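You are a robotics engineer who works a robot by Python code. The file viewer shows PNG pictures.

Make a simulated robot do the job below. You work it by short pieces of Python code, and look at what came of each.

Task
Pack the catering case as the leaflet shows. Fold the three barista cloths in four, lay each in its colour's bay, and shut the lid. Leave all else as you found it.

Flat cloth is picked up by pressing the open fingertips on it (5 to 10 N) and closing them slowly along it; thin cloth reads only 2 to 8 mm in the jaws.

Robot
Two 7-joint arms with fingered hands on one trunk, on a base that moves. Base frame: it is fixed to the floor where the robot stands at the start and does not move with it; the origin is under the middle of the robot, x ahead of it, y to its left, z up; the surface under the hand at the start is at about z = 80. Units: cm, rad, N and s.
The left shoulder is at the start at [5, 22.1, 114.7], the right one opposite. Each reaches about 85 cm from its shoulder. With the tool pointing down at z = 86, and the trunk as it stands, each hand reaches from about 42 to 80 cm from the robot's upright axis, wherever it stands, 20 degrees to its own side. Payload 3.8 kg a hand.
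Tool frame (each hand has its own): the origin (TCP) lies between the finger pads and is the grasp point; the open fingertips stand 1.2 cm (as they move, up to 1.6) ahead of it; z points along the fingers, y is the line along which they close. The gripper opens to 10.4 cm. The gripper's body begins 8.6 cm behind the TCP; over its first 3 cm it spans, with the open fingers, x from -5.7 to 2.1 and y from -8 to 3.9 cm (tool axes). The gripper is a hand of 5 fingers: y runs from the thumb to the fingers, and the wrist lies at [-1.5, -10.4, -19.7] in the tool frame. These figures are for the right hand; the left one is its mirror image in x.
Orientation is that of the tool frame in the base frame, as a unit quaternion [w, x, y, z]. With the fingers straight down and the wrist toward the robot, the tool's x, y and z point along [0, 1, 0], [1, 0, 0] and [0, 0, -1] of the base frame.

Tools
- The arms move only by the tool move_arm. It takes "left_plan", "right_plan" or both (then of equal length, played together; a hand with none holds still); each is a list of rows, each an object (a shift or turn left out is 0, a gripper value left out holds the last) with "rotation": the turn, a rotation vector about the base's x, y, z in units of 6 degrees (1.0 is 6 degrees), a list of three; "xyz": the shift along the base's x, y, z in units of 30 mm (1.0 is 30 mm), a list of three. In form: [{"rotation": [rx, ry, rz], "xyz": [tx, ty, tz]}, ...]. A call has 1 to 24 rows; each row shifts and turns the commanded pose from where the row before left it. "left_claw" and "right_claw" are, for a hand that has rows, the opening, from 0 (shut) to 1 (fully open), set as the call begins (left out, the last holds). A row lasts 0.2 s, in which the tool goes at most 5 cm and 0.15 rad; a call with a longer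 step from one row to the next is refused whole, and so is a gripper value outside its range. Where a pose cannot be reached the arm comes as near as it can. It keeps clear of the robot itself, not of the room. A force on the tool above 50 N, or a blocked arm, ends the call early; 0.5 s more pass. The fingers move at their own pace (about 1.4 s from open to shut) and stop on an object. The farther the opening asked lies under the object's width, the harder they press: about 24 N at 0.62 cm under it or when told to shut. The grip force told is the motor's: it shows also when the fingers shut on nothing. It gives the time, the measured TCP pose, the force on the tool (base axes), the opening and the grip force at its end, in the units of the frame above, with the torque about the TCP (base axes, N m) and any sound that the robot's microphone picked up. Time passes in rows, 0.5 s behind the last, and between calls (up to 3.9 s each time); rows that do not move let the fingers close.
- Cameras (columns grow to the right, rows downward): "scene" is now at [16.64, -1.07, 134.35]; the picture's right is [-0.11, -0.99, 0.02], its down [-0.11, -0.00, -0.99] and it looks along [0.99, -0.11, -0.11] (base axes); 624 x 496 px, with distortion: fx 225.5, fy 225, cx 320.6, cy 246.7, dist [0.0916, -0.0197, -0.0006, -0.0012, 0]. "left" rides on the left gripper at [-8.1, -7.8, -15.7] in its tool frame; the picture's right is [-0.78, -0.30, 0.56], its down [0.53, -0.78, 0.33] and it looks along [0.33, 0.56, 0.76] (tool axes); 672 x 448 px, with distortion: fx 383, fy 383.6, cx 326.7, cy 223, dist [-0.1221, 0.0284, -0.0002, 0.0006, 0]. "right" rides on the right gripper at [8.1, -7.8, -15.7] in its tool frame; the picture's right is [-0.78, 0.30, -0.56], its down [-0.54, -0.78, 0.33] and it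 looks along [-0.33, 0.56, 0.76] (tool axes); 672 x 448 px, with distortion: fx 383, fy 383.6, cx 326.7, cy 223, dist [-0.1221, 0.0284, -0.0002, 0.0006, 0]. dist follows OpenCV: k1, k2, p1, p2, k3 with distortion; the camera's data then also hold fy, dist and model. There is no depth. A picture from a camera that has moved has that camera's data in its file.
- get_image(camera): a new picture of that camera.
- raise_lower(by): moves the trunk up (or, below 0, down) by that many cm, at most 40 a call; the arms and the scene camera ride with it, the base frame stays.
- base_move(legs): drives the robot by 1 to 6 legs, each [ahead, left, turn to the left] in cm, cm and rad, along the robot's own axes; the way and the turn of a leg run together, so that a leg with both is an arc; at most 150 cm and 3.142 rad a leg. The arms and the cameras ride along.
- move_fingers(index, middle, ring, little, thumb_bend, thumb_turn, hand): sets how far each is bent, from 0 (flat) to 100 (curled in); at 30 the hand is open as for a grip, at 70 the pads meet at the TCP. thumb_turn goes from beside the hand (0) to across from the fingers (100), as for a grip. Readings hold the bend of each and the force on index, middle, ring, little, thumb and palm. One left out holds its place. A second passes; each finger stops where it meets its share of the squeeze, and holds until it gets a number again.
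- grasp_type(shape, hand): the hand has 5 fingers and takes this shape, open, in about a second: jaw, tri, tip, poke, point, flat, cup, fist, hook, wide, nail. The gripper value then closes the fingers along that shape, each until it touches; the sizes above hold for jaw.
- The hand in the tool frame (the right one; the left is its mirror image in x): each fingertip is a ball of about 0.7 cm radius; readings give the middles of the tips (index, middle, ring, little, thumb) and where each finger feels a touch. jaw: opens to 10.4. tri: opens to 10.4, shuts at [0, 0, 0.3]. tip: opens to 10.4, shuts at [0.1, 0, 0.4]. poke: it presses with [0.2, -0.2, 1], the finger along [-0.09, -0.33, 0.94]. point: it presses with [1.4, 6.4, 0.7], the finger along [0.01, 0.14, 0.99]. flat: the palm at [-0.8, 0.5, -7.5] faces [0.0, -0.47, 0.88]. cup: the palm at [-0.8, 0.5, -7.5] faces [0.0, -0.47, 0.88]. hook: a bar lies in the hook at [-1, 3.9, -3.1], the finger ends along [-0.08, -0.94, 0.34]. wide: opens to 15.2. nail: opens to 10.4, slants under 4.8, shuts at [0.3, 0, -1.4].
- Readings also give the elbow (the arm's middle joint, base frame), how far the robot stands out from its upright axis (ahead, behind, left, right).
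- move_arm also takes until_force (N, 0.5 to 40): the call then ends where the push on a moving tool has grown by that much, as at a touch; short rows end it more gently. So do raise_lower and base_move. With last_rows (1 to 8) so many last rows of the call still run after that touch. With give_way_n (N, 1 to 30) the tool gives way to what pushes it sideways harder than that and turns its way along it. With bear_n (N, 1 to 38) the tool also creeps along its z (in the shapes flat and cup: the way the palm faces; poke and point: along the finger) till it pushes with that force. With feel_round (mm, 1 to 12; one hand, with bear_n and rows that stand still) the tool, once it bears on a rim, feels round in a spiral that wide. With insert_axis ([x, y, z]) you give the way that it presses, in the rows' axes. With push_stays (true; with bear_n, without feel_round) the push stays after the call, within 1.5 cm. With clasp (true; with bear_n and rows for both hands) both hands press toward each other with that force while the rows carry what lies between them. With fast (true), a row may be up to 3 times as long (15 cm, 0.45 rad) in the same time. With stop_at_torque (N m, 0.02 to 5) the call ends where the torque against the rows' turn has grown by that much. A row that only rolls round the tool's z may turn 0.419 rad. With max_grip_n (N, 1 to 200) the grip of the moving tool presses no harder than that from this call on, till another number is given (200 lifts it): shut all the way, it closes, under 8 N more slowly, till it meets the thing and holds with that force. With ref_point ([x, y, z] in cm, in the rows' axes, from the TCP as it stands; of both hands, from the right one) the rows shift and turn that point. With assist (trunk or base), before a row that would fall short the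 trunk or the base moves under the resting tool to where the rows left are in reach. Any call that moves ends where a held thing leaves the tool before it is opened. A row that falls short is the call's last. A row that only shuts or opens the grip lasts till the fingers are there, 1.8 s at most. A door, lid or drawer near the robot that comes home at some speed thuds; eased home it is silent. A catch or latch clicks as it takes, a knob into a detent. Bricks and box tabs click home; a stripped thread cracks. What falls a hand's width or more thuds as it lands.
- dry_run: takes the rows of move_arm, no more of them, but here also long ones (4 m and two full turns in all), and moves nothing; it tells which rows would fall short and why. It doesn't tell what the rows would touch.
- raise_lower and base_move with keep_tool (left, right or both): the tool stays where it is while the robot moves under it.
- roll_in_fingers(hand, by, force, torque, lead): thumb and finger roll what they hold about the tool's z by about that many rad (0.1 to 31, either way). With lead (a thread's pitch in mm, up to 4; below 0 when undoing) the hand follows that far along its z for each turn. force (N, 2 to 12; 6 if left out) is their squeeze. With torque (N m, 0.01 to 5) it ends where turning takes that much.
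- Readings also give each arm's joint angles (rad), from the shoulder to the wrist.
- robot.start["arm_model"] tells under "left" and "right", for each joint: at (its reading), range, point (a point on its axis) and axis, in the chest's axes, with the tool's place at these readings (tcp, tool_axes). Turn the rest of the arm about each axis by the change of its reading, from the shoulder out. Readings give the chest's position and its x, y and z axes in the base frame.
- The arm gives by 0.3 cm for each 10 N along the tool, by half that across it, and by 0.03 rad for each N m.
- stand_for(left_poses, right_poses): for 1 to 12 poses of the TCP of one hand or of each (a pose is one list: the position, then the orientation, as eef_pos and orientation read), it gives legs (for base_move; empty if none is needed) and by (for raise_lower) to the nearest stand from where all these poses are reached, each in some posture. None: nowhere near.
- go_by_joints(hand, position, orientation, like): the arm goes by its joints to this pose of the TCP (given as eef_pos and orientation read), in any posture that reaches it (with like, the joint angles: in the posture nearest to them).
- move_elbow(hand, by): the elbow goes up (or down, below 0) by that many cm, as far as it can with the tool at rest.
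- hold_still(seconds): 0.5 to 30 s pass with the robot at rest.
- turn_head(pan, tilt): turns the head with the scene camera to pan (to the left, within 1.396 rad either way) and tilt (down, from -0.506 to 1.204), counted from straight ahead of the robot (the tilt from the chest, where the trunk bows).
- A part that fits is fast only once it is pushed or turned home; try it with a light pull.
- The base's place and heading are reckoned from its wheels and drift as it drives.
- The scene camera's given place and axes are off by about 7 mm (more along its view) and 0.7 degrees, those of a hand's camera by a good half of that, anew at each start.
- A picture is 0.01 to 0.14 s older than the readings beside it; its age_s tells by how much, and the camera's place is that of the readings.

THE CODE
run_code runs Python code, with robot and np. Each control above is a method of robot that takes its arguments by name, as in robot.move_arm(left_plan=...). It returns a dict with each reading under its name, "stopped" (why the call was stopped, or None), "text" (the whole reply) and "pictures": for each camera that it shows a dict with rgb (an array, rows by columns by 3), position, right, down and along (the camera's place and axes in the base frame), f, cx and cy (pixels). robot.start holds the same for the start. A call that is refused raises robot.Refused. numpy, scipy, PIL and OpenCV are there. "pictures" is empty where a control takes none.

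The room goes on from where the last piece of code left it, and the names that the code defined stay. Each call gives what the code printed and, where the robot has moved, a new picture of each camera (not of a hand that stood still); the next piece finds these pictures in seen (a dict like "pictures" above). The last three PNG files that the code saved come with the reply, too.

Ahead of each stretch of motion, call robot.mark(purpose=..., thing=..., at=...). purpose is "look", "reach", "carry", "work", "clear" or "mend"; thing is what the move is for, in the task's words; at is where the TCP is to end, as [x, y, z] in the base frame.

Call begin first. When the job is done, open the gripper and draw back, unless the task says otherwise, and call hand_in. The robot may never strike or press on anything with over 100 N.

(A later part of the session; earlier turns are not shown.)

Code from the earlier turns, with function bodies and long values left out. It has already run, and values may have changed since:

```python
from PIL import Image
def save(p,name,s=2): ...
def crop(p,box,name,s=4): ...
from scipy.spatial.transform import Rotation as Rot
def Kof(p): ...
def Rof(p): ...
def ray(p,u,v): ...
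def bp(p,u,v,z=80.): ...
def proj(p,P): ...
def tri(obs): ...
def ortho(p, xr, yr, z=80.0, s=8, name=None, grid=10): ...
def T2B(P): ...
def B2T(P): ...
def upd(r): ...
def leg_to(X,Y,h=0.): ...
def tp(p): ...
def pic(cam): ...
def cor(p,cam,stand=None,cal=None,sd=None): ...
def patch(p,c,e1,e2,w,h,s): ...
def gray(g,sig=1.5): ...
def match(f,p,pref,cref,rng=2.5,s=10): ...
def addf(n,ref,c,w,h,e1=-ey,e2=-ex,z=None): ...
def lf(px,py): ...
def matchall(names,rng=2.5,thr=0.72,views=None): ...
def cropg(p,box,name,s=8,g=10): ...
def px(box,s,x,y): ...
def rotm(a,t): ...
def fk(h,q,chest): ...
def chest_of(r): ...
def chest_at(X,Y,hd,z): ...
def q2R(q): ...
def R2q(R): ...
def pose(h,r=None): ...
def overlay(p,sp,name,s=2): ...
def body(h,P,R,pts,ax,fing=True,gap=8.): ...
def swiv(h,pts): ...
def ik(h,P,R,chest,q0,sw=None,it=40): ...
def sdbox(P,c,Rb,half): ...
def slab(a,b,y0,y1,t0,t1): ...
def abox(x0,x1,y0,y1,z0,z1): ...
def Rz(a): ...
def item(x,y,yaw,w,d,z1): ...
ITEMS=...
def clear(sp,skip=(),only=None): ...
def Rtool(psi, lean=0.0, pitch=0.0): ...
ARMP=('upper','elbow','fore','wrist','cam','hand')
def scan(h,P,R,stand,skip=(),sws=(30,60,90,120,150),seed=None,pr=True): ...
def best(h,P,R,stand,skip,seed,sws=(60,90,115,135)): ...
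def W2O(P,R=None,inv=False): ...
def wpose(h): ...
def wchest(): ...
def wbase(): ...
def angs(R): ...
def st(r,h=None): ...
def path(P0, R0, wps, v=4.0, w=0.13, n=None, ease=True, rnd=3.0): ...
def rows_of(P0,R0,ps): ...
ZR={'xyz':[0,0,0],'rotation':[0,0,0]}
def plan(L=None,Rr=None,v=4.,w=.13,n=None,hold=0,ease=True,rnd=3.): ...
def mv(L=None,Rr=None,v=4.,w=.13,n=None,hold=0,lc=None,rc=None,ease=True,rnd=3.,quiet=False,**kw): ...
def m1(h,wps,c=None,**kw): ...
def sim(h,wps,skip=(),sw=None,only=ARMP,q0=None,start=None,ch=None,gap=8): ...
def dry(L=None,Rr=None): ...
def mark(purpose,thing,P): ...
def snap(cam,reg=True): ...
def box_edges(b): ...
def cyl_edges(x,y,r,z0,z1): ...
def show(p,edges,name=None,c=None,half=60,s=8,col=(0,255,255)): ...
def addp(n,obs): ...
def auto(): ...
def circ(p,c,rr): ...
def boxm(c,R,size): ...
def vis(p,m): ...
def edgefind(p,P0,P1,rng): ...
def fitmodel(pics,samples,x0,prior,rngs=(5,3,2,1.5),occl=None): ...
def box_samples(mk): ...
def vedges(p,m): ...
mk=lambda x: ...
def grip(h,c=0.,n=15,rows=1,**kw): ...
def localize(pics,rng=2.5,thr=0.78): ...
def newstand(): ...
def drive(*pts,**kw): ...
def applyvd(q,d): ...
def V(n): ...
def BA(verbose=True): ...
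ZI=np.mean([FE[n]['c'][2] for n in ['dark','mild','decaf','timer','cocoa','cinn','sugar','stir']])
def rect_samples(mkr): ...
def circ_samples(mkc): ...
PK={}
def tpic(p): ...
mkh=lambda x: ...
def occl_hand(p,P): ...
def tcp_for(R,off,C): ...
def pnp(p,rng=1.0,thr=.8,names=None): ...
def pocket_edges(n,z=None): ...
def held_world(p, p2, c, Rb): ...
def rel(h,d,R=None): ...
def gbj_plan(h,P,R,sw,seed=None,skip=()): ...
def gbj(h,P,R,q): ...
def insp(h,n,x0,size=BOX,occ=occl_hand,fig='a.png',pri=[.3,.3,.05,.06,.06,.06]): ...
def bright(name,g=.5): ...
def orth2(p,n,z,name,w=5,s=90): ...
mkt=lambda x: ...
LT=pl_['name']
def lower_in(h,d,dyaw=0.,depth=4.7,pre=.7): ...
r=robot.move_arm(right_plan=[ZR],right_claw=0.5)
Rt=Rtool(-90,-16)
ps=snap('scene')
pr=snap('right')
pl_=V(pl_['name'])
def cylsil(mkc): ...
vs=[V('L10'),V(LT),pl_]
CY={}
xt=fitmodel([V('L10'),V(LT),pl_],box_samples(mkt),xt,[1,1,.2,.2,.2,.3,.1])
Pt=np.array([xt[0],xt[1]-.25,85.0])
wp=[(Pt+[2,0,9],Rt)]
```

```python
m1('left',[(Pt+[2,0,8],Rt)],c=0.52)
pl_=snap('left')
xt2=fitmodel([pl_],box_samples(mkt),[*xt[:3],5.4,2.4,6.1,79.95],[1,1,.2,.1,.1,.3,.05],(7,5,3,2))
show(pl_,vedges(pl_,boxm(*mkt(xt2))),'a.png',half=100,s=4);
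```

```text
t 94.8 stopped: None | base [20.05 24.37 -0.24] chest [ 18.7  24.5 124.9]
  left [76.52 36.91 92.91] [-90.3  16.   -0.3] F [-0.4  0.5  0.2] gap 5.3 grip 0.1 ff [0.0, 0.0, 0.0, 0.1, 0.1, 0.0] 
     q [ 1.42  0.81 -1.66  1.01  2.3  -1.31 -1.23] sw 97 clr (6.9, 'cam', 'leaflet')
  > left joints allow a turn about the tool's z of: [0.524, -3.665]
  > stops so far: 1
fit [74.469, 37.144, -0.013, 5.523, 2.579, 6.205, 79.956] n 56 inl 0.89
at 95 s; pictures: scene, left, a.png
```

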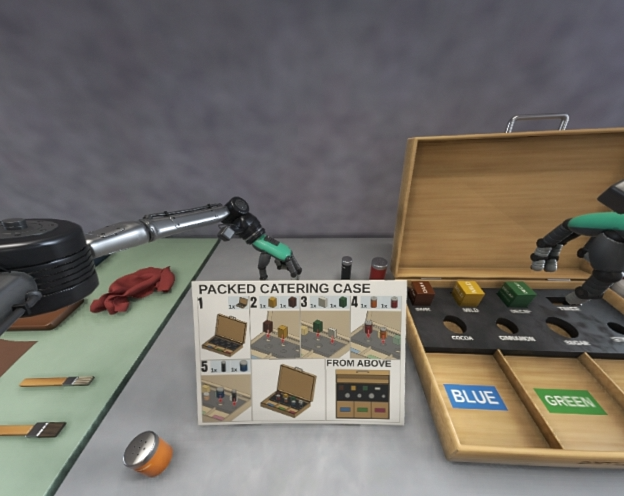

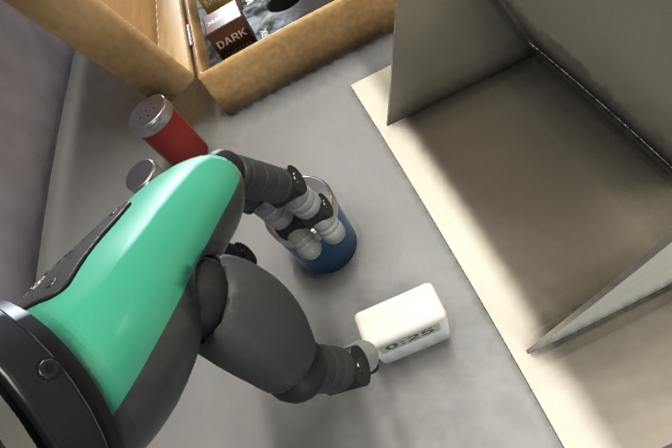

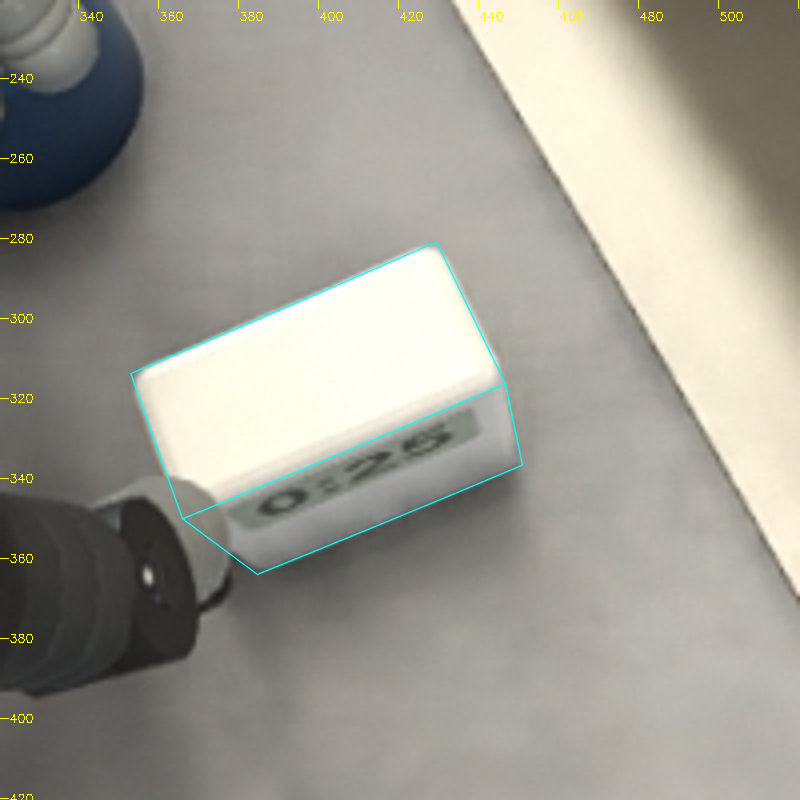

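```python
Rt=Rtool(-90.4,-16);Pt=np.array([74.5,36.95,84.95])
m1('left',[(Pt+[0.3,0,3.5],Rt),(Pt,Rt)],v=2.)
r=grip('left')
pl_=snap('left',False)
xt3=fitmodel([pl_],box_samples(mkt),[74.47,37.14,-.01,*xt2[3:]],[1,1,.05,.01,.01,.01,.05],(7,5,3,2),occl_hand)
show(pl_,vedges(pl_,boxm(*mkt(xt3))),'a.png',half=100,s=4)
P,R=pl_['tool'];cT=R.T@(mkt(xt3)[0]-P);RTm=R.T@mkt(xt3)[1];print(cT,RTm)
```

```text
t 96.5 stopped: None | base [20.05 24.37 -0.24] chest [ 18.7  24.5 125. ]
  left [74.6 37.1 85. ] [-90.2  16.2   0.2] F [-0.4  0.4  0.4] gap 5.3 grip 0.1 ff [0.0, 0.0, 0.0, 0.0, 0.0, 0.1] 
     q [ 1.28  0.78 -1.68  0.97  2.33 -1.2  -1.34] sw 101 clr (1.1, 'hand', 'timer')
  > left joints allow a turn about the tool's z of: [0.349, -3.491]
  > stops so far: 1
t 98.2 stopped: None | base [20.05 24.37 -0.24] chest [ 18.7  24.5 125. ]
  left [74.63 37.11 85.05] [-90.2  16.2   0.2] F [-0.7 -0.7  0.7] gap 1.94 grip 14.8 ff [1.3, 2.7, 0.0, 0.1, 4.2, 0.0] 
     q [ 1.28  0.78 -1.68  0.97  2.33 -1.2  -1.34] sw 101 clr (1.2, 'hand', 'timer')
  > left joints allow a turn about the tool's z of: [0.349, -3.491]
  > stops so far: 1
  tips [[-0.88, 1.53, 0.41], [0.84, 1.53, 0.46], [2.45, -0.7, -5.57], [3.58, -0.76, -6.18], [-0.08, -2.27, 0.25]]
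fit [74.434, 37.227, -0.01, 5.523, 2.58, 6.201, 79.929] n 48 inl 0.85
[ 0.38 -0.13  1.99] [[ 0.96  0.   -0.28]
 [ 0.01 -1.    0.  ]
 [-0.28 -0.   -0.96]]
at 98 s; pictures: scene, left, a.png
```

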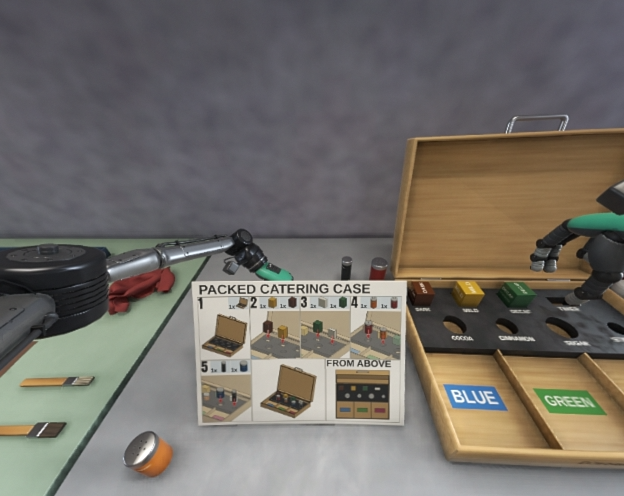

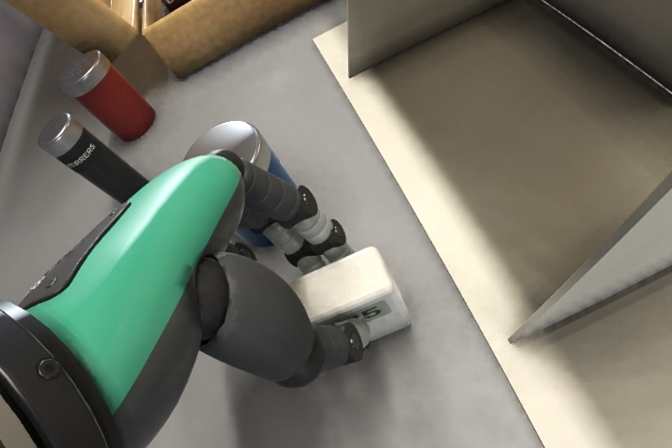

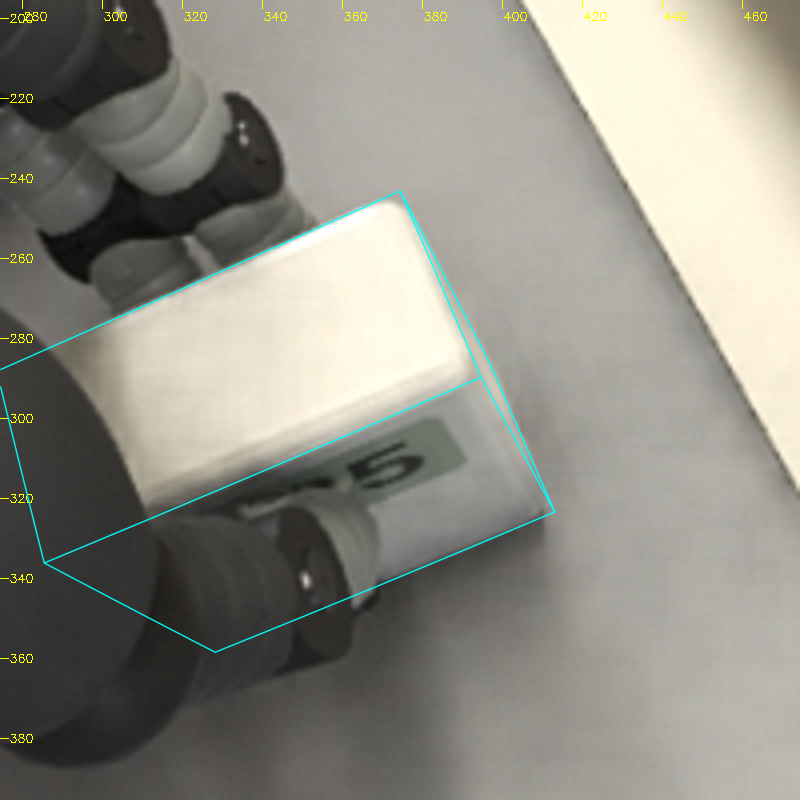

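```python
ITEMS.pop('timer')
Rg=Rz(np.radians(90.7))@Rt
offT=cT+RTm@np.array([0,0,-3.1]);Pg=tcp_for(Rg,offT,(*PK['timer'][:2],ZI+1.2));print(Pg,angs(Rg))
scan('left',Pg-[0,0,4],Rg,(13,-35,-.24,125),(),(70,90,110))
wp=[(Pt+[2,0,9],Rt),((77,35,106),Rtool(-70,-16)),((75,30,114),Rtool(-25,-16))]
sim('left',wp,sw=100,only=ARMP)
mark('carry','timer',Pg-[0,0,4])
m1('left',wp)
drive((13,-35,-.24))
upd(robot.turn_head(pan=0.25,tilt=0.6))
ps=snap('scene');pl_=snap('left')
localize([ps,pl_])
```

```text
[ 80.04 -42.82  90.14] [ 0.3 16.   0. ]
   (70, np.True_, (2.8, 'hand', 'lidB'), array([ 1.11,  0.36, -1.27,  1.05,  0.64, -0.84,  1.2 ]), 0.76, 70)
   (90, np.True_, (2.8, 'hand', 'lidB'), array([ 1.31,  0.38, -1.64,  1.05,  0.82, -0.73,  1.37]), 0.79, 90)
   (110, np.True_, (2.8, 'hand', 'lidB'), array([ 1.5 ,  0.34, -2.01,  1.05,  1.  , -0.6 ,  1.53]), 0.56, 110)
sim left worst (3.9, 'cam', 'leaflet', array([75. , 37.1, 87. ])) err 0.0 q [ 2.19  1.1  -2.02  1.88  1.68 -0.88  0.67] sw 100
t 101.4 stopped: None | base [20.05 24.37 -0.24] chest [ 18.7  24.5 124.9]
  left [ 74.95  29.96 113.9 ] [-25.   15.8   0.1] F [ 0.2 -0.3 -1.7] gap 1.74 grip 14.6 ff [6.8, 9.1, 0.1, 0.0, 15.9, 0.0] 
     q [ 2.    1.13 -1.8   1.88  1.6  -0.96  0.69] sw 94 clr (15.2, 'hand', 'leaflet')
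  > left joints allow a turn about the tool's z of: [2.269, -2.793]
  > stops so far: 1
t 105.1 stopped: None | base [ 13.7  -32.45  -0.24] chest [ 12.  -31.9 125. ]
  left [ 68.13 -26.6  113.98] [-25.   16.    0.1] F [ 0.  -0.2 -0.1] gap 1.74 grip 15.2 ff [6.3, 9.5, 0.1, 0.1, 15.7, 0.0] 
     q [ 2.    1.13 -1.8   1.88  1.6  -0.96  0.68] sw 94 clr (19.6, 'hand', 'lidT')
  right [ 52.75 -67.27 112.79] [-8.2  0.1 -0.2] F [ 0.1 -0.2  0.3] gap 5.22 grip 0.2 ff [0.0, 0.1, 0.1, 0.0, 0.1, 0.0] 
     q [ 1.52  1.29 -1.22  2.14 -1.89  1.33 -2.37] sw 83 clr (31.9, 'hand', 'cR')
  > stops so far: 1
loc [-0.246, -0.612, -0.005] [('S25', 22), ('L26', 7)] med 0.09 max 1.6
at 106 s; pictures: scene, right, left
```

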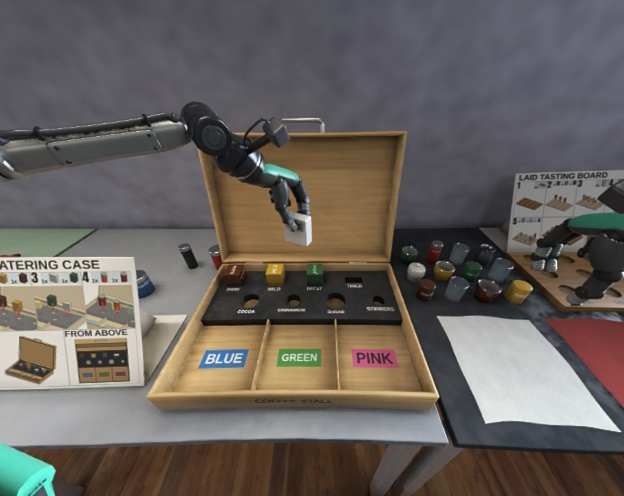

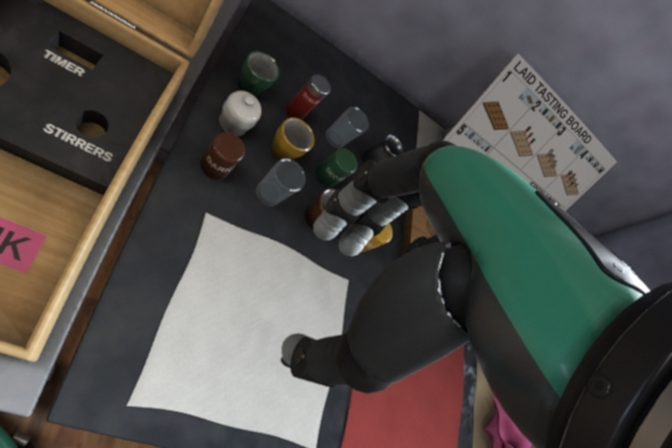

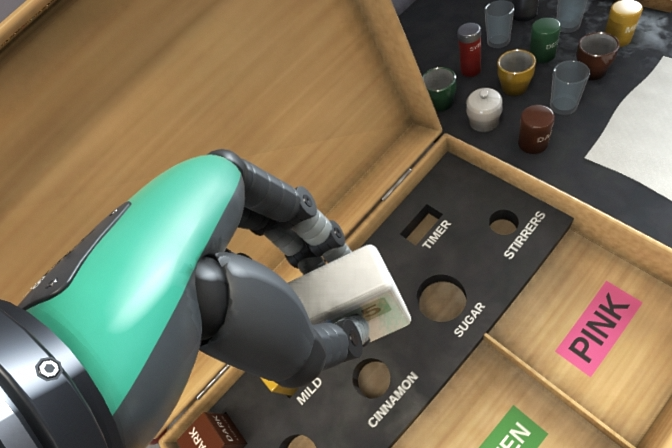

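```python
pl2=pnp(pl_);ps2=V(ps['name'])
PK['timer']=fitmodel([pl2,ps2],rect_samples(lambda x:(*x,ZI)),PK['timer'],[.5,.5,.005,.1,.1],(2.5,2,1.5))
for n in('sugar','cinn','stir'): PK[n]=fitmodel([pl2,V('l0'),V('r0'),V('R21')] if n!='stir' else [pl2,V('r0')],circ_samples(lambda x:(*x,ZI)),PK[n],[.5,.5,.1],(2.5,2,1.5))
TS=np.array([5.45,2.45,6.2])
P,R=pl_['tool']
mkw=lambda x:(x[:3],Rot.from_rotvec(x[3:6]).as_matrix()@R@RTm,TS)
def occ2(p,Pp): return occl_hand(p,Pp) if p['f']>300 else np.zeros(len(Pp),bool)
pl2['cam']='left'
xw=fitmodel([pl2,ps2],box_samples(mkw),[*(P+R@cT),0,0,0],[.3,.3,.3,.05,.05,.05],(5,3,2),occ2)
Image.fromarray(np.hstack([show(pl2,vedges(pl2,boxm(*mkw(xw)))+pocket_edges('timer'),half=100,s=4),show(ps2,vedges(ps2,boxm(*mkw(xw))),half=25,s=16)])).save('a.png')
print(R.T@(xw[:3]-P),np.degrees(xw[3:]))
```

```text
pnp L26 ['mild', 'cinn', 'timer', 'sugar', 'stir', 'pink', 'wh2'] [ 0.08  0.04 -0.03] [ 0.04 -0.09 -0.27] max 0.35
fit [79.941, -42.994, 0.012, 2.858, 5.821] n 72 inl 1.0
fit [71.384, -36.606, 3.017] n 116 inl 0.97
fit [71.193, -23.631, 2.306] n 143 inl 0.97
fit [71.532, -49.564, 1.802] n 66 inl 0.98
fit [67.72, -26.736, 112.188, -0.023, 0.014, 0.019] n 75 inl 0.72
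[ 0.13 -0.34  1.72] [-1.31  0.83  1.09]
at 106 s; pictures: a.png
```

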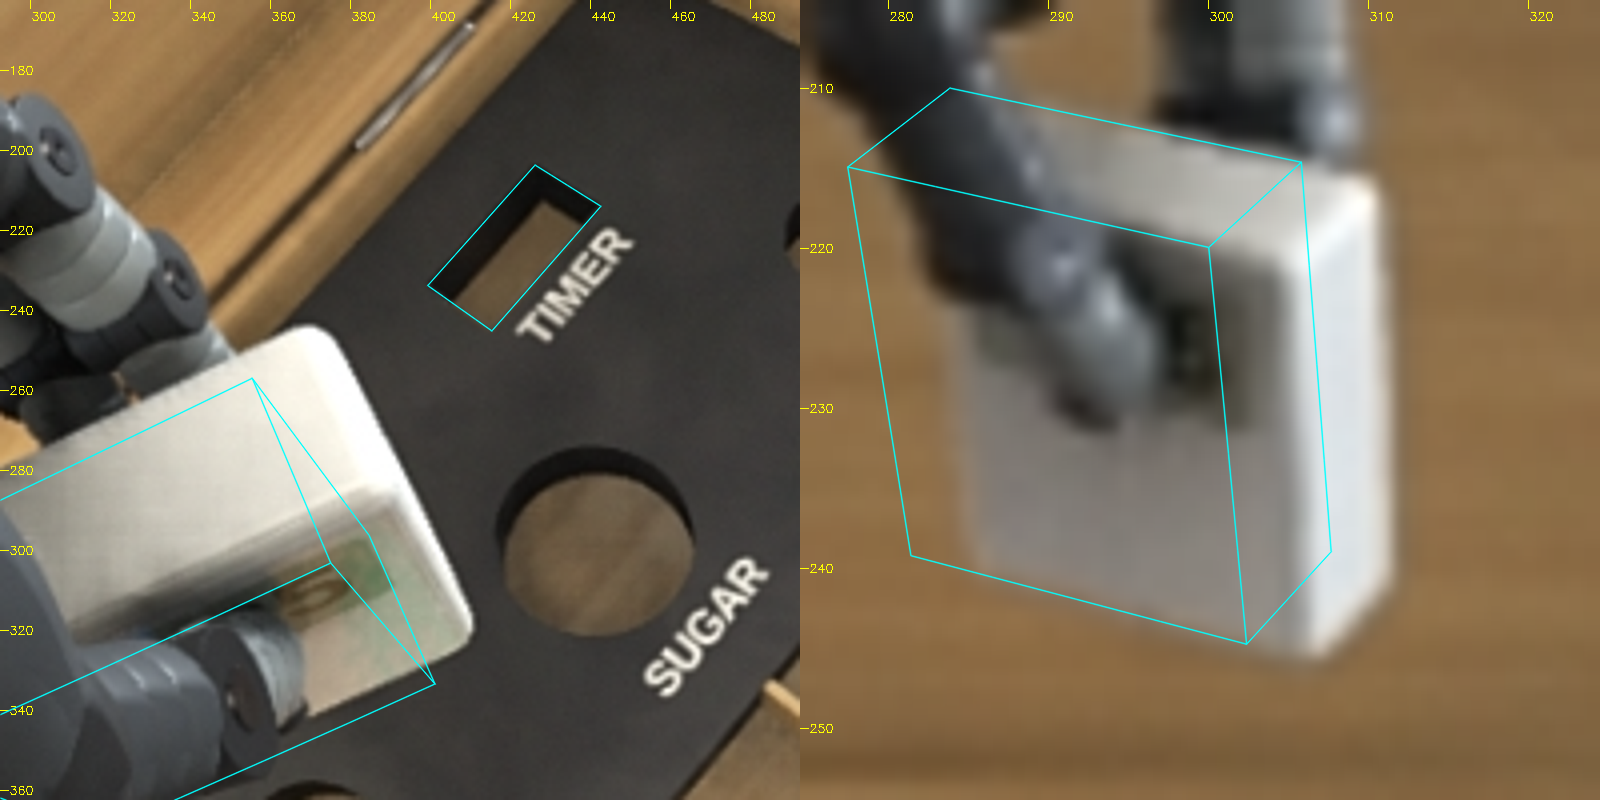

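```python
P,R=wpose('left');pl2['tool']=(P,R)
xw=fitmodel([pl2,ps2],box_samples(mkw),[*(P+R@cT-[0,0,.15]),0,0,0],[.3,.3,.3,.05,.05,.05],(6,4,3,2),occ2)
Image.fromarray(np.hstack([show(pl2,vedges(pl2,boxm(*mkw(xw)))+pocket_edges('timer'),half=100,s=4),show(ps2,vedges(ps2,boxm(*mkw(xw))),half=25,s=16)])).save('a.png')
print(R.T@(xw[:3]-P),np.degrees(xw[3:]),mkw(xw)[1])
```

```text
fit [67.73, -27.793, 111.921, 0.033, 0.031, 0.047] n 116 inl 0.85
[ 0.37 -0.22  1.93] [1.91 1.78 2.69] [[ 0.39 -0.92  0.03]
 [ 0.92  0.39 -0.04]
 [ 0.03  0.05  1.  ]]
at 106 s; pictures: a.png
```

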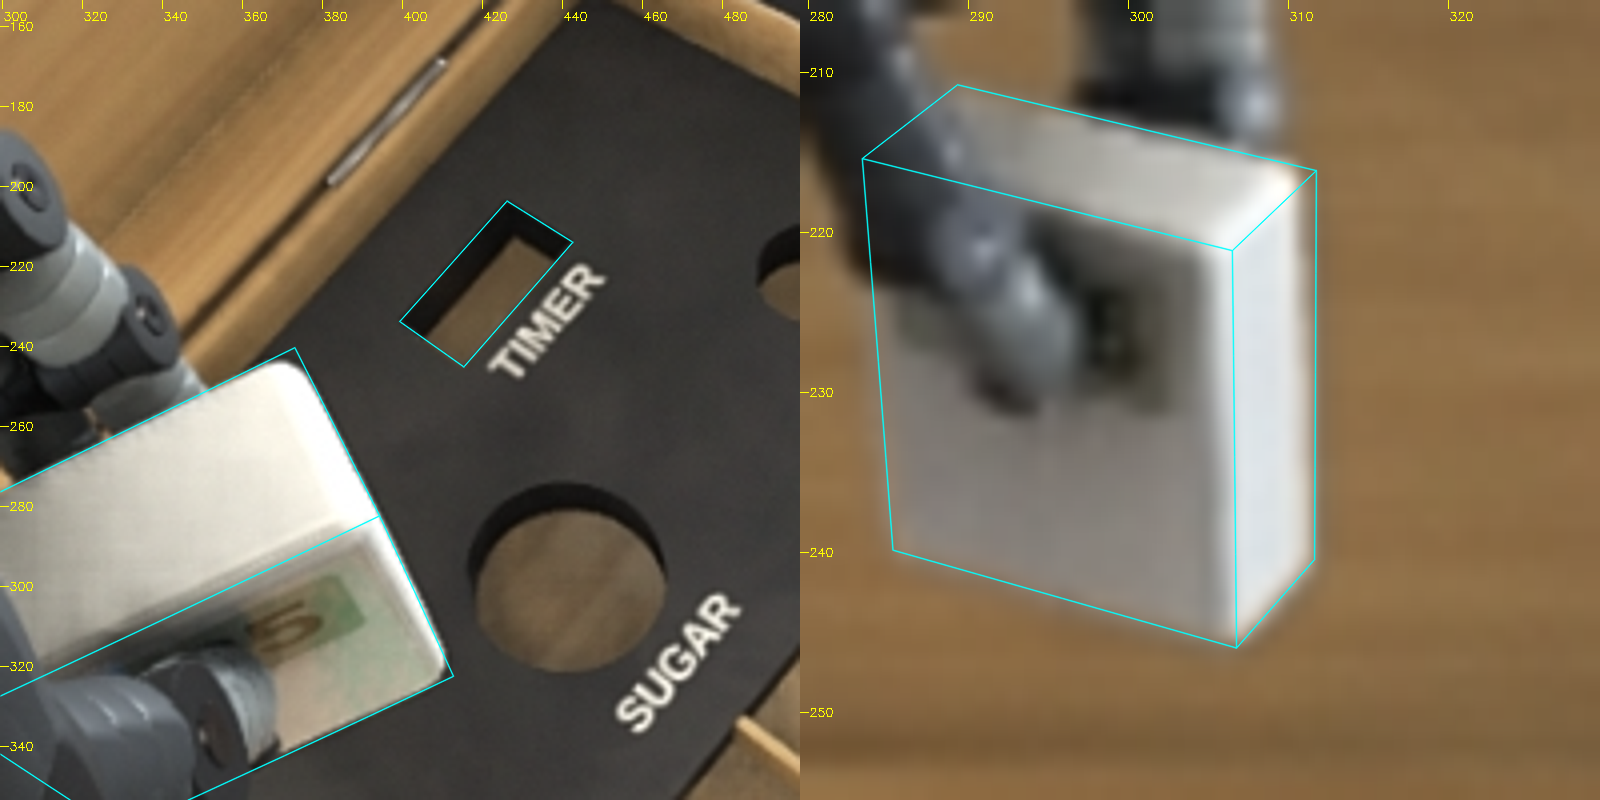

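```python
Rtw=Rot.from_rotvec(xw[3:]*.8).as_matrix()@R@RTm
RTm2=R.T@Rtw;cT2=R.T@(xw[:3]-P);offT=cT2+RTm2@np.array([0,0,-3.1])
Rg=Rz(np.radians(90.7))@RTm2.T;Pg=tcp_for(Rg,offT,(*PK['timer'][:2],ZI+.8));print(Pg,angs(Rg))
wp=[(Pg+[-2,1,8],Rg),(Pg,Rg)];sim('left',wp+[(Pg-[0,0,3.6],Rg)],sw=92,only=None,gap=2.5)
m1('left',wp)
p=snap('left');p2=pnp(p);s_=snap('scene')
P,R=wpose('left');mkw=lambda x:(x[:3],Rot.from_rotvec(x[3:6]).as_matrix()@R@RTm2,TS)
xw=fitmodel([p2,s_],box_samples(mkw),[*(P+R@cT2),0,0,0],[.3,.3,.2,.02,.02,.03],(5,3,2),occ2)
c,Rb,_=mkw(xw);B=c-Rb[:,2]*3.1;print(B,Rb,PK['timer'][:2]-B[:2])
orth2(p2,'timer',B[2],'a.png');show(s_,vedges(s_,boxm(*mkw(xw)))+pocket_edges('timer'),'b.png',half=20,s=20);
```

```text
[ 80.09 -42.79  89.68] [-1.1 16.9  2.1]
sim left worst (0.9, 'fing', 'ins', array([ 80.1, -42.8,  86.1])) err 0.0 q [ 1.3   0.35 -1.68  1.01  0.8  -0.68  1.41] sw 92
t 108.7 stopped: None | base [ 13.51 -33.47  -0.24] chest [ 11.9 -33.1 124.8]
  left [ 80.05 -42.79  89.93] [-1.1 16.9  1.9] F [-0.2 -0.6 -0.4] gap 1.78 grip 15.0 ff [5.7, 10.3, 0.0, 0.1, 16.1, 0.0] 
     q [ 1.51  0.37 -1.92  1.11  0.96 -0.66  1.51] sw 106 clr (5.9, 'hand', 'lidback')
  > left joints allow a turn about the tool's z of: [0.349, -0.873]
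  > stops so far: 1
pnp L27 ['timer'] [0.   0.06 0.01] [-0.22  0.01 -0.04] max 0.05
fit [79.895, -42.93, 87.84, -0.011, 0.004, 0.002] n 106 inl 0.92
[ 79.87 -42.97  84.74] [[-0.01 -1.    0.01]
 [ 1.   -0.01  0.01]
 [-0.01  0.01  1.  ]] [ 0.07 -0.03]
at 109 s; pictures: scene, left, a.png, b.png
```

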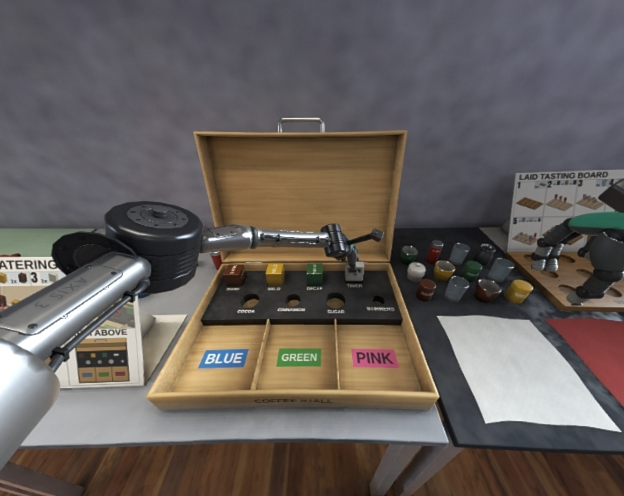

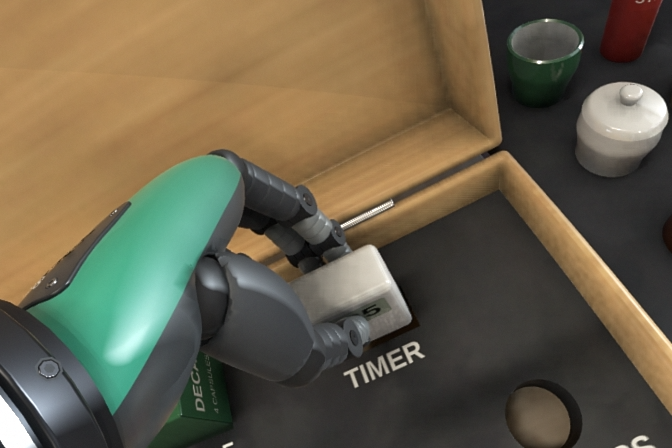

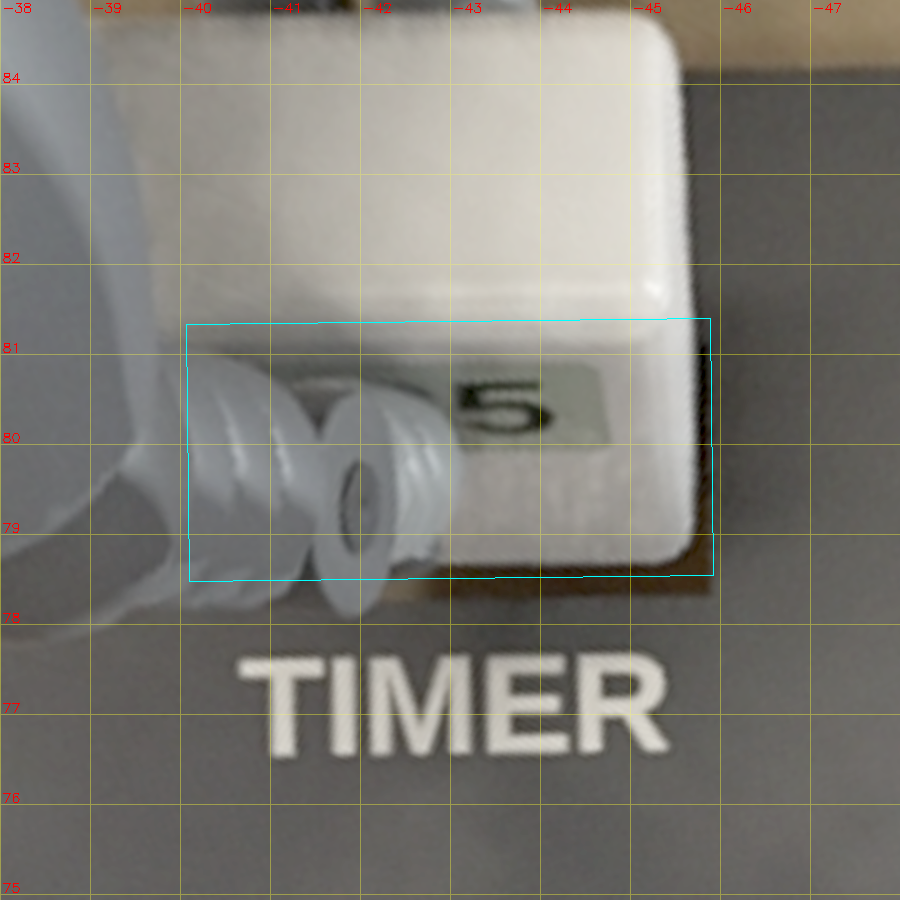

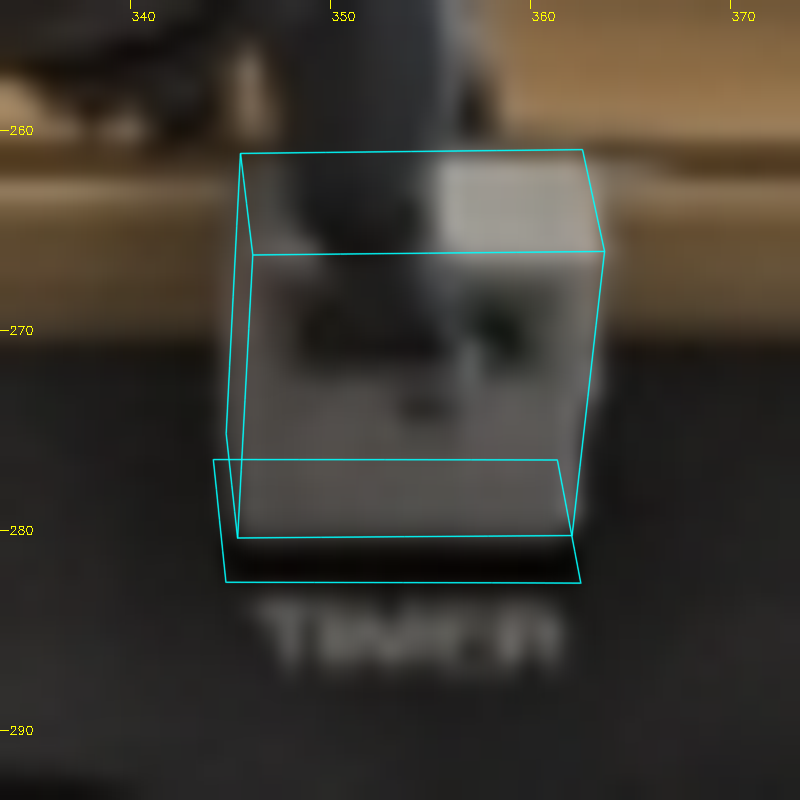

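```python
r=lower_in('left',(0.07,0.0),0,depth=4.2,pre=.4)
```

```text
t 111.1 stopped: stopped in row 8 (left hand): the force on the tool changed by as much as was asked; the commanded pose now lies on the row's line, as far along as the tool got | base [ 13.51 -33.47  -0.24] chest [ 11.8 -33.1 124.9]
  left [ 80.34 -42.85  86.37] [-1.1 16.7  2. ] F [-0.2  0.5  1. ] gap 1.86 grip 15.3 ff [5.8, 10.4, 0.0, 0.0, 16.2, 0.0] 
     q [ 1.44  0.32 -1.94  1.01  0.94 -0.59  1.52] sw 106 clr (2.8, 'hand', 'lidB')
  > left joints allow a turn about the tool's z of: [0.349, -0.873]
  > stops so far: 1
  > stopped in row 8 (left hand): the force on the tool changed by as much as was asked; the commanded pose now lies on the row's line, as far along as the tool got
at 111 s; pictures: scene, left
```

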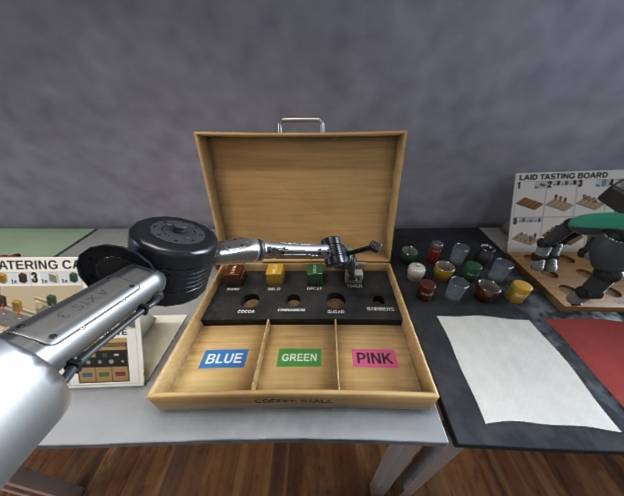

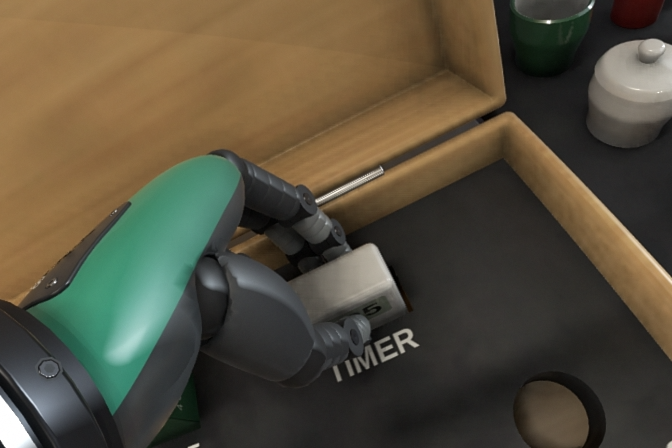

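```python
mark('clear','timer',(75,-20,108))
r=robot.move_arm(left_plan=[ZR],left_claw=0.33);st(r,'left')
m1('left',[rel('left',(-.2,0,5.5)),((75,-16,108),Rtool(0,-5))])
ITEMS['timer']=item(79.94,-43,0,2.5,5.5,87.3)
ITEMS['cocoa']=item(91.1,5.85,0,5,5,88)
for stand in [(17,-12,-.24,125),(17,-8,-.27,125)]:
  for psi,lean in[(0,0),(0,-10),(-10,-10),(10,-15)]:
    print(stand,psi,lean);scan('left',(91.2,5.85,86.2),Rtool(psi,lean),stand,('cocoa',),(95,110))
```

```text
t 112.6 stopped: None | base [ 13.5  -33.47  -0.24] chest [ 11.7 -33.1 125. ]
  left [ 80.01 -42.94  86.11] [-1.4 16.8  2.2] F [-5.  -0.   0.4] gap 3.3 grip 0.0 ff [0.0, 5.3, 0.1, 0.1, 0.0, 0.0] 
     q [ 1.44  0.32 -1.94  1.02  0.92 -0.6   1.53] sw 106 clr (3.1, 'hand', 'cB')
  > left joints allow a turn about the tool's z of: [0.349, -0.873]
  > stops so far: 1
t 115.4 stopped: None | base [ 13.51 -33.47  -0.24] chest [ 11.8 -33.1 124.9]
  left [ 75.14 -15.82 108.06] [0.1 5.3 0.1] F [ 0.4  0.9 -0.6] gap 3.42 grip 0.0 ff [0.0, 0.0, 0.1, 0.0, 0.0, 0.1] 
     q [ 1.98  1.18 -1.93  1.78  1.23 -1.04  0.99] sw 97 clr (14.6, 'hand', 'lidback')
  > left joints allow a turn about the tool's z of: [2.269, -2.269]
  > stops so far: 1
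(17, -12, -0.24, 125) 0 0
   (95, np.True_, (1.3, 'hand', 'lidL'), array([ 1.32,  0.67, -1.59,  0.88,  1.08, -0.69,  0.72]), 0.85, 95)
   (110, np.True_, (1.3, 'hand', 'lidL'), array([ 1.46,  0.65, -1.92,  0.88,  1.26, -0.6 ,  0.79]), 0.65, 110)
(17, -12, -0.24, 125) 0 -10
   (95, np.True_, (2.4, 'fore', 'leaflet'), array([ 1.29,  0.72, -1.56,  0.86,  1.32, -0.58,  0.58]), 0.83, 95)
   (110, np.True_, (2.8, 'hand', 'lidL'), array([ 1.44,  0.7 , -1.9 ,  0.86,  1.54, -0.48,  0.6 ]), 0.67, 110)
(17, -12, -0.24, 125) -10 -10
   (95, np.True_, (2.5, 'hand', 'lidL'), array([ 1.29,  0.69, -1.55,  0.75,  1.64, -0.57,  0.13]), 0.72, 95)
   (110, np.True_, (2.5, 'hand', 'lidL'), array([ 1.42,  0.67, -1.88,  0.75,  1.92, -0.48,  0.09]), 0.69, 110)
(17, -12, -0.24, 125) 10 -15
   (95, np.True_, (1.9, 'fore', 'leaflet'), array([ 1.27,  0.75, -1.56,  0.93,  1.17, -0.57,  0.92]), 0.9, 95)
   (110, np.True_, (2.9, 'hand', 'stir'), array([ 1.44,  0.73, -1.9 ,  0.93,  1.34, -0.47,  0.99]), 0.66, 110)
(17, -8, -0.27, 125) 0 0
   (95, np.True_, (1.3, 'hand', 'lidL'), array([ 1.32,  0.65, -1.61,  0.92,  1.02, -0.73,  0.84]), 0.88, 95)
   (110, np.True_, (1.3, 'hand', 'lidL'), array([ 1.47,  0.63, -1.93,  0.92,  1.19, -0.63,  0.91]), 0.64, 110)
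(17, -8, -0.27, 125) 0 -10
   (95, np.True_, (2.6, 'fore', 'leaflet'), array([ 1.3 ,  0.71, -1.58,  0.92,  1.21, -0.6 ,  0.74]), 0.88, 95)
   (110, np.True_, (2.8, 'hand', 'lidL'), array([ 1.45,  0.69, -1.91,  0.92,  1.4 , -0.49,  0.79]), 0.65, 110)
(17, -8, -0.27, 125) -10 -10
   (95, np.True_, (2.5, 'hand', 'lidL'), array([ 1.29,  0.69, -1.57,  0.83,  1.5 , -0.56,  0.31]), 0.79, 95)
   (110, np.True_, (2.5, 'hand', 'lidL'), array([ 1.43,  0.68, -1.89,  0.83,  1.76, -0.47,  0.29]), 0.67, 110)
(17, -8, -0.27, 125) 10 -15
   (95, np.True_, (2.1, 'fore', 'leaflet'), array([ 1.28,  0.74, -1.58,  0.98,  1.06, -0.6 ,  1.06]), 0.95, 95)
   (110, np.True_, (2.9, 'hand', 'stir'), array([ 1.45,  0.72, -1.92,  0.98,  1.22, -0.5 ,  1.16]), 0.65, 110)
at 115 s; pictures: scene, left
```

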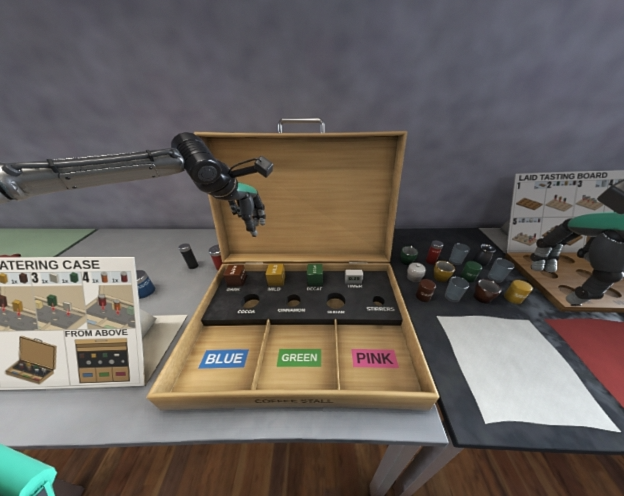

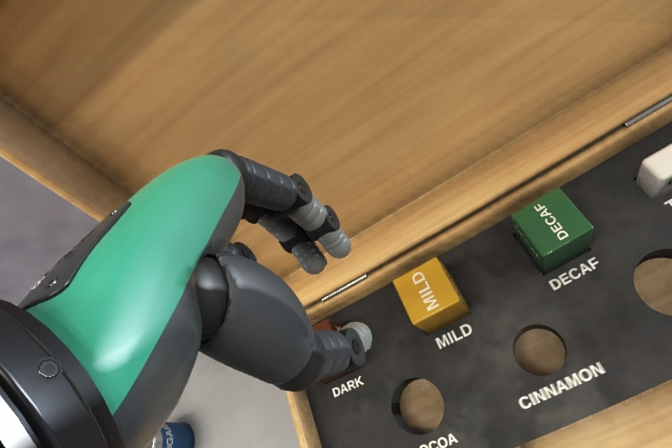

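```python
Rk=Rtool(0,-8);Pk=np.array([91.3,5.85,86.2])
mark('reach','cocoa shaker',Pk)
drive((17,-10,-.25))
ps=snap('scene');pl_=snap('left')
localize([ps,pl_])
wp=[((86,8.5,103),Rk),(Pk+[-.3,.8,9.5],Rk)]
sim('left',wp+[(Pk,Rk)],('cocoa',),sw=100,only=None,gap=7.3)
m1('left',wp,c=0.72)
pl_=snap('left');ps=snap('scene')
xc=fitmodel([pl_],cylsil(lambda x:x),[91.1,5.85,2.5,79.9,87.9],[1,1,.1,.05,.5],(7,5,3,2))
show(pl_,cyl_edges(*xc),'a.png',half=100,s=4);
```

```text
t 117.6 stopped: None | base [ 16.7  -10.35  -0.26] chest [ 15.4 -10.3 124.9]
  left [ 78.8    6.29 108.09] [-0.4  5.2 -0.1] F [ 0.2 -0.3 -0.5] gap 3.42 grip 0.0 ff [0.0, 0.1, 0.0, 0.1, 0.0, 0.0] 
     q [ 1.98  1.18 -1.93  1.78  1.23 -1.04  0.99] sw 97 clr (9.0, 'hand', 'lidL')
  right [ 55.42 -46.23 112.68] [-8.9 -0.2 -0.3] F [-0.5  0.5  0.4] gap 5.22 grip 0.1 ff [0.0, 0.0, 0.0, 0.0, 0.0, 0.1] 
     q [ 1.54  1.29 -1.24  2.14 -1.89  1.33 -2.37] sw 83 clr (30.3, 'hand', 'cR')
  > stops so far: 1
loc [-0.055, -0.317, -0.005] [('S29', 27), ('L30', 1)] med 0.04 max 1.8
sim left worst (2.5, 'hand', 'lidL', array([91.3,  5.8, 86.2])) err 0.0 q [ 1.33  0.67 -1.68  0.82  1.34 -0.57  0.64] sw 100
t 119.3 stopped: None | base [ 16.75 -10.04  -0.26] chest [ 15.5  -9.9 125.2]
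  left [91.1   6.95 95.54] [-0.2  7.9  0. ] F [ 0.9 -0.1  0.7] gap 7.66 grip 0.1 ff [0.0, 0.0, 0.0, 0.0, 0.0, 0.1] 
     q [ 1.61  0.79 -1.9   1.04  1.45 -0.66  0.7 ] sw 107 clr (3.4, 'hand', 'lidL')
  > left joints allow a turn about the tool's z of: [0.873, -1.047]
  > stops so far: 1
fit [91.153, 6.094, 2.678, 79.899, 88.334] n 47 inl 0.83
at 119 s; pictures: scene, right, left, a.png
```

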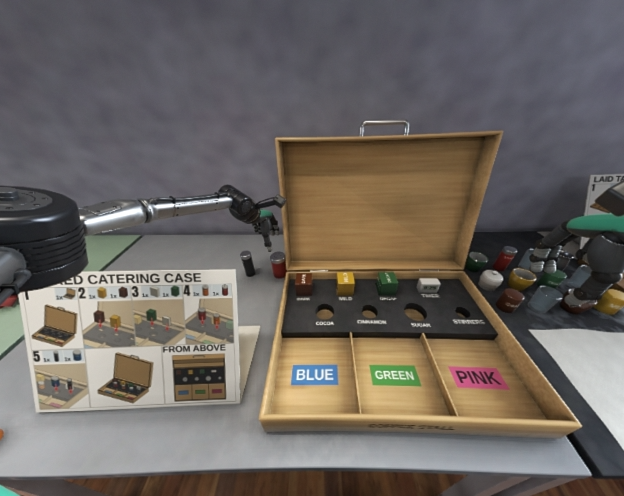

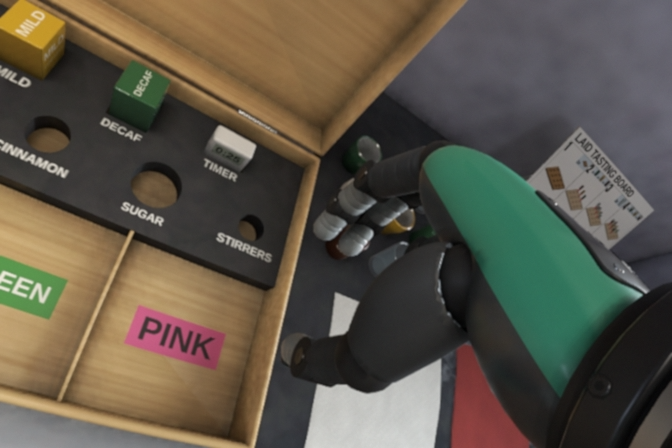

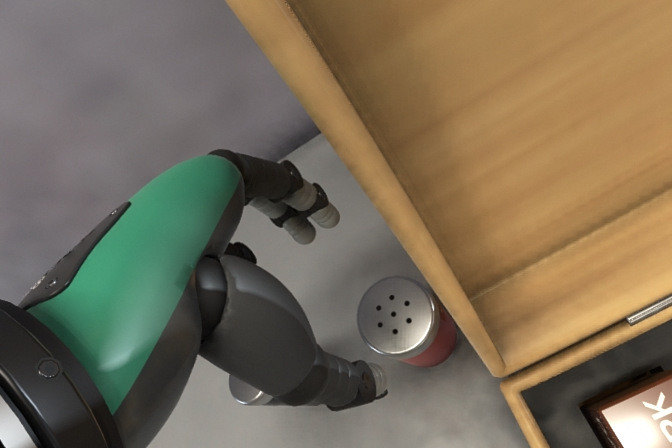

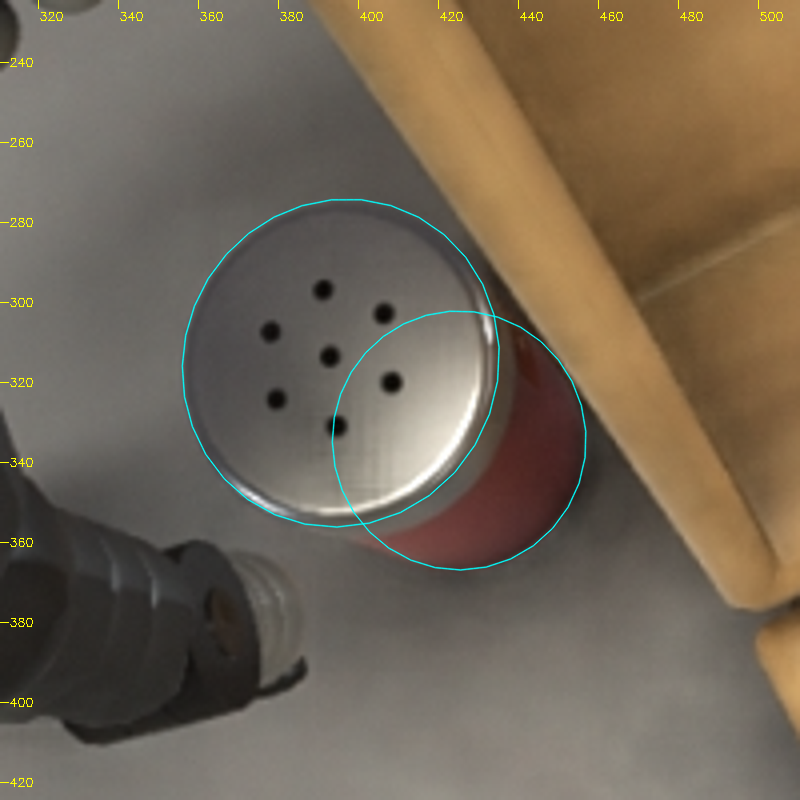

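```python
Pk=np.array([91.4,6.08,86.45])
m1('left',[(Pk+[0,.3,4],Rk),(Pk,Rk)],v=2.)
r=grip('left')
assert 4.2<r['left_finger_gap']<5.4
ITEMS.pop('cocoa')
P,R=wpose('left');offC=R.T@(np.array([91.15,6.05,79.95])-P)
Pg=tcp_for(Rk,offC,(*PK['cocoa'][:2],ZI+1.0));print(offC,Pg)
wp=[(Pk+[0,.6,4],Rk),((86,9,97),Rk),((77,6,100),Rk),(Pg+[0,1,7],Rk),(Pg,Rk)]
sim('left',wp+[(Pg-[0,0,3.8],Rk)],sw=105,only=None,gap=5)
```

```text
t 121.2 stopped: None | base [ 16.75 -10.04  -0.26] chest [ 15.3  -9.9 125. ]
  left [91.19  5.85 86.42] [ 0.3  8.  -0. ] F [-0.1  0.4 -1. ] gap 7.66 grip 0.1 ff [0.0, 0.1, 0.0, 0.0, 0.0, 0.0] 
     q [ 1.43  0.64 -1.91  0.82  1.49 -0.51  0.67] sw 110 clr (1.1, 'hand', 'cocoa')
  > left joints allow a turn about the tool's z of: [0.0, -0.873]
  > stops so far: 1
t 123.3 stopped: None | base [ 16.75 -10.04  -0.26] chest [ 15.4  -9.9 125. ]
  left [91.3   5.74 86.44] [ 0.5  7.9 -0. ] F [ 0.8 -0.6  0. ] gap 4.27 grip 15.3 ff [7.0, 7.5, 0.0, 0.1, 14.4, 0.0] 
     q [ 1.43  0.65 -1.91  0.82  1.48 -0.51  0.67] sw 111 clr (1.0, 'hand', 'cocoa')
  > left joints allow a turn about the tool's z of: [0.0, -0.873]
  > stops so far: 1
  tips [[-0.91, 2.55, 0.38], [0.84, 2.7, 0.35], [2.48, -0.7, -6.03], [3.61, -0.77, -6.53], [0.06, -3.34, 0.34]]
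[ 1.2  -0.14  6.39] [ 71.19 -10.95  91.31]
sim left worst (1.5, 'fing', 'dark', array([ 71.2, -11. ,  87.5])) err 0.0 q [ 1.56  0.71 -2.02  1.78  0.66 -0.97  1.81] sw 105
at 123 s; pictures: scene, left
```

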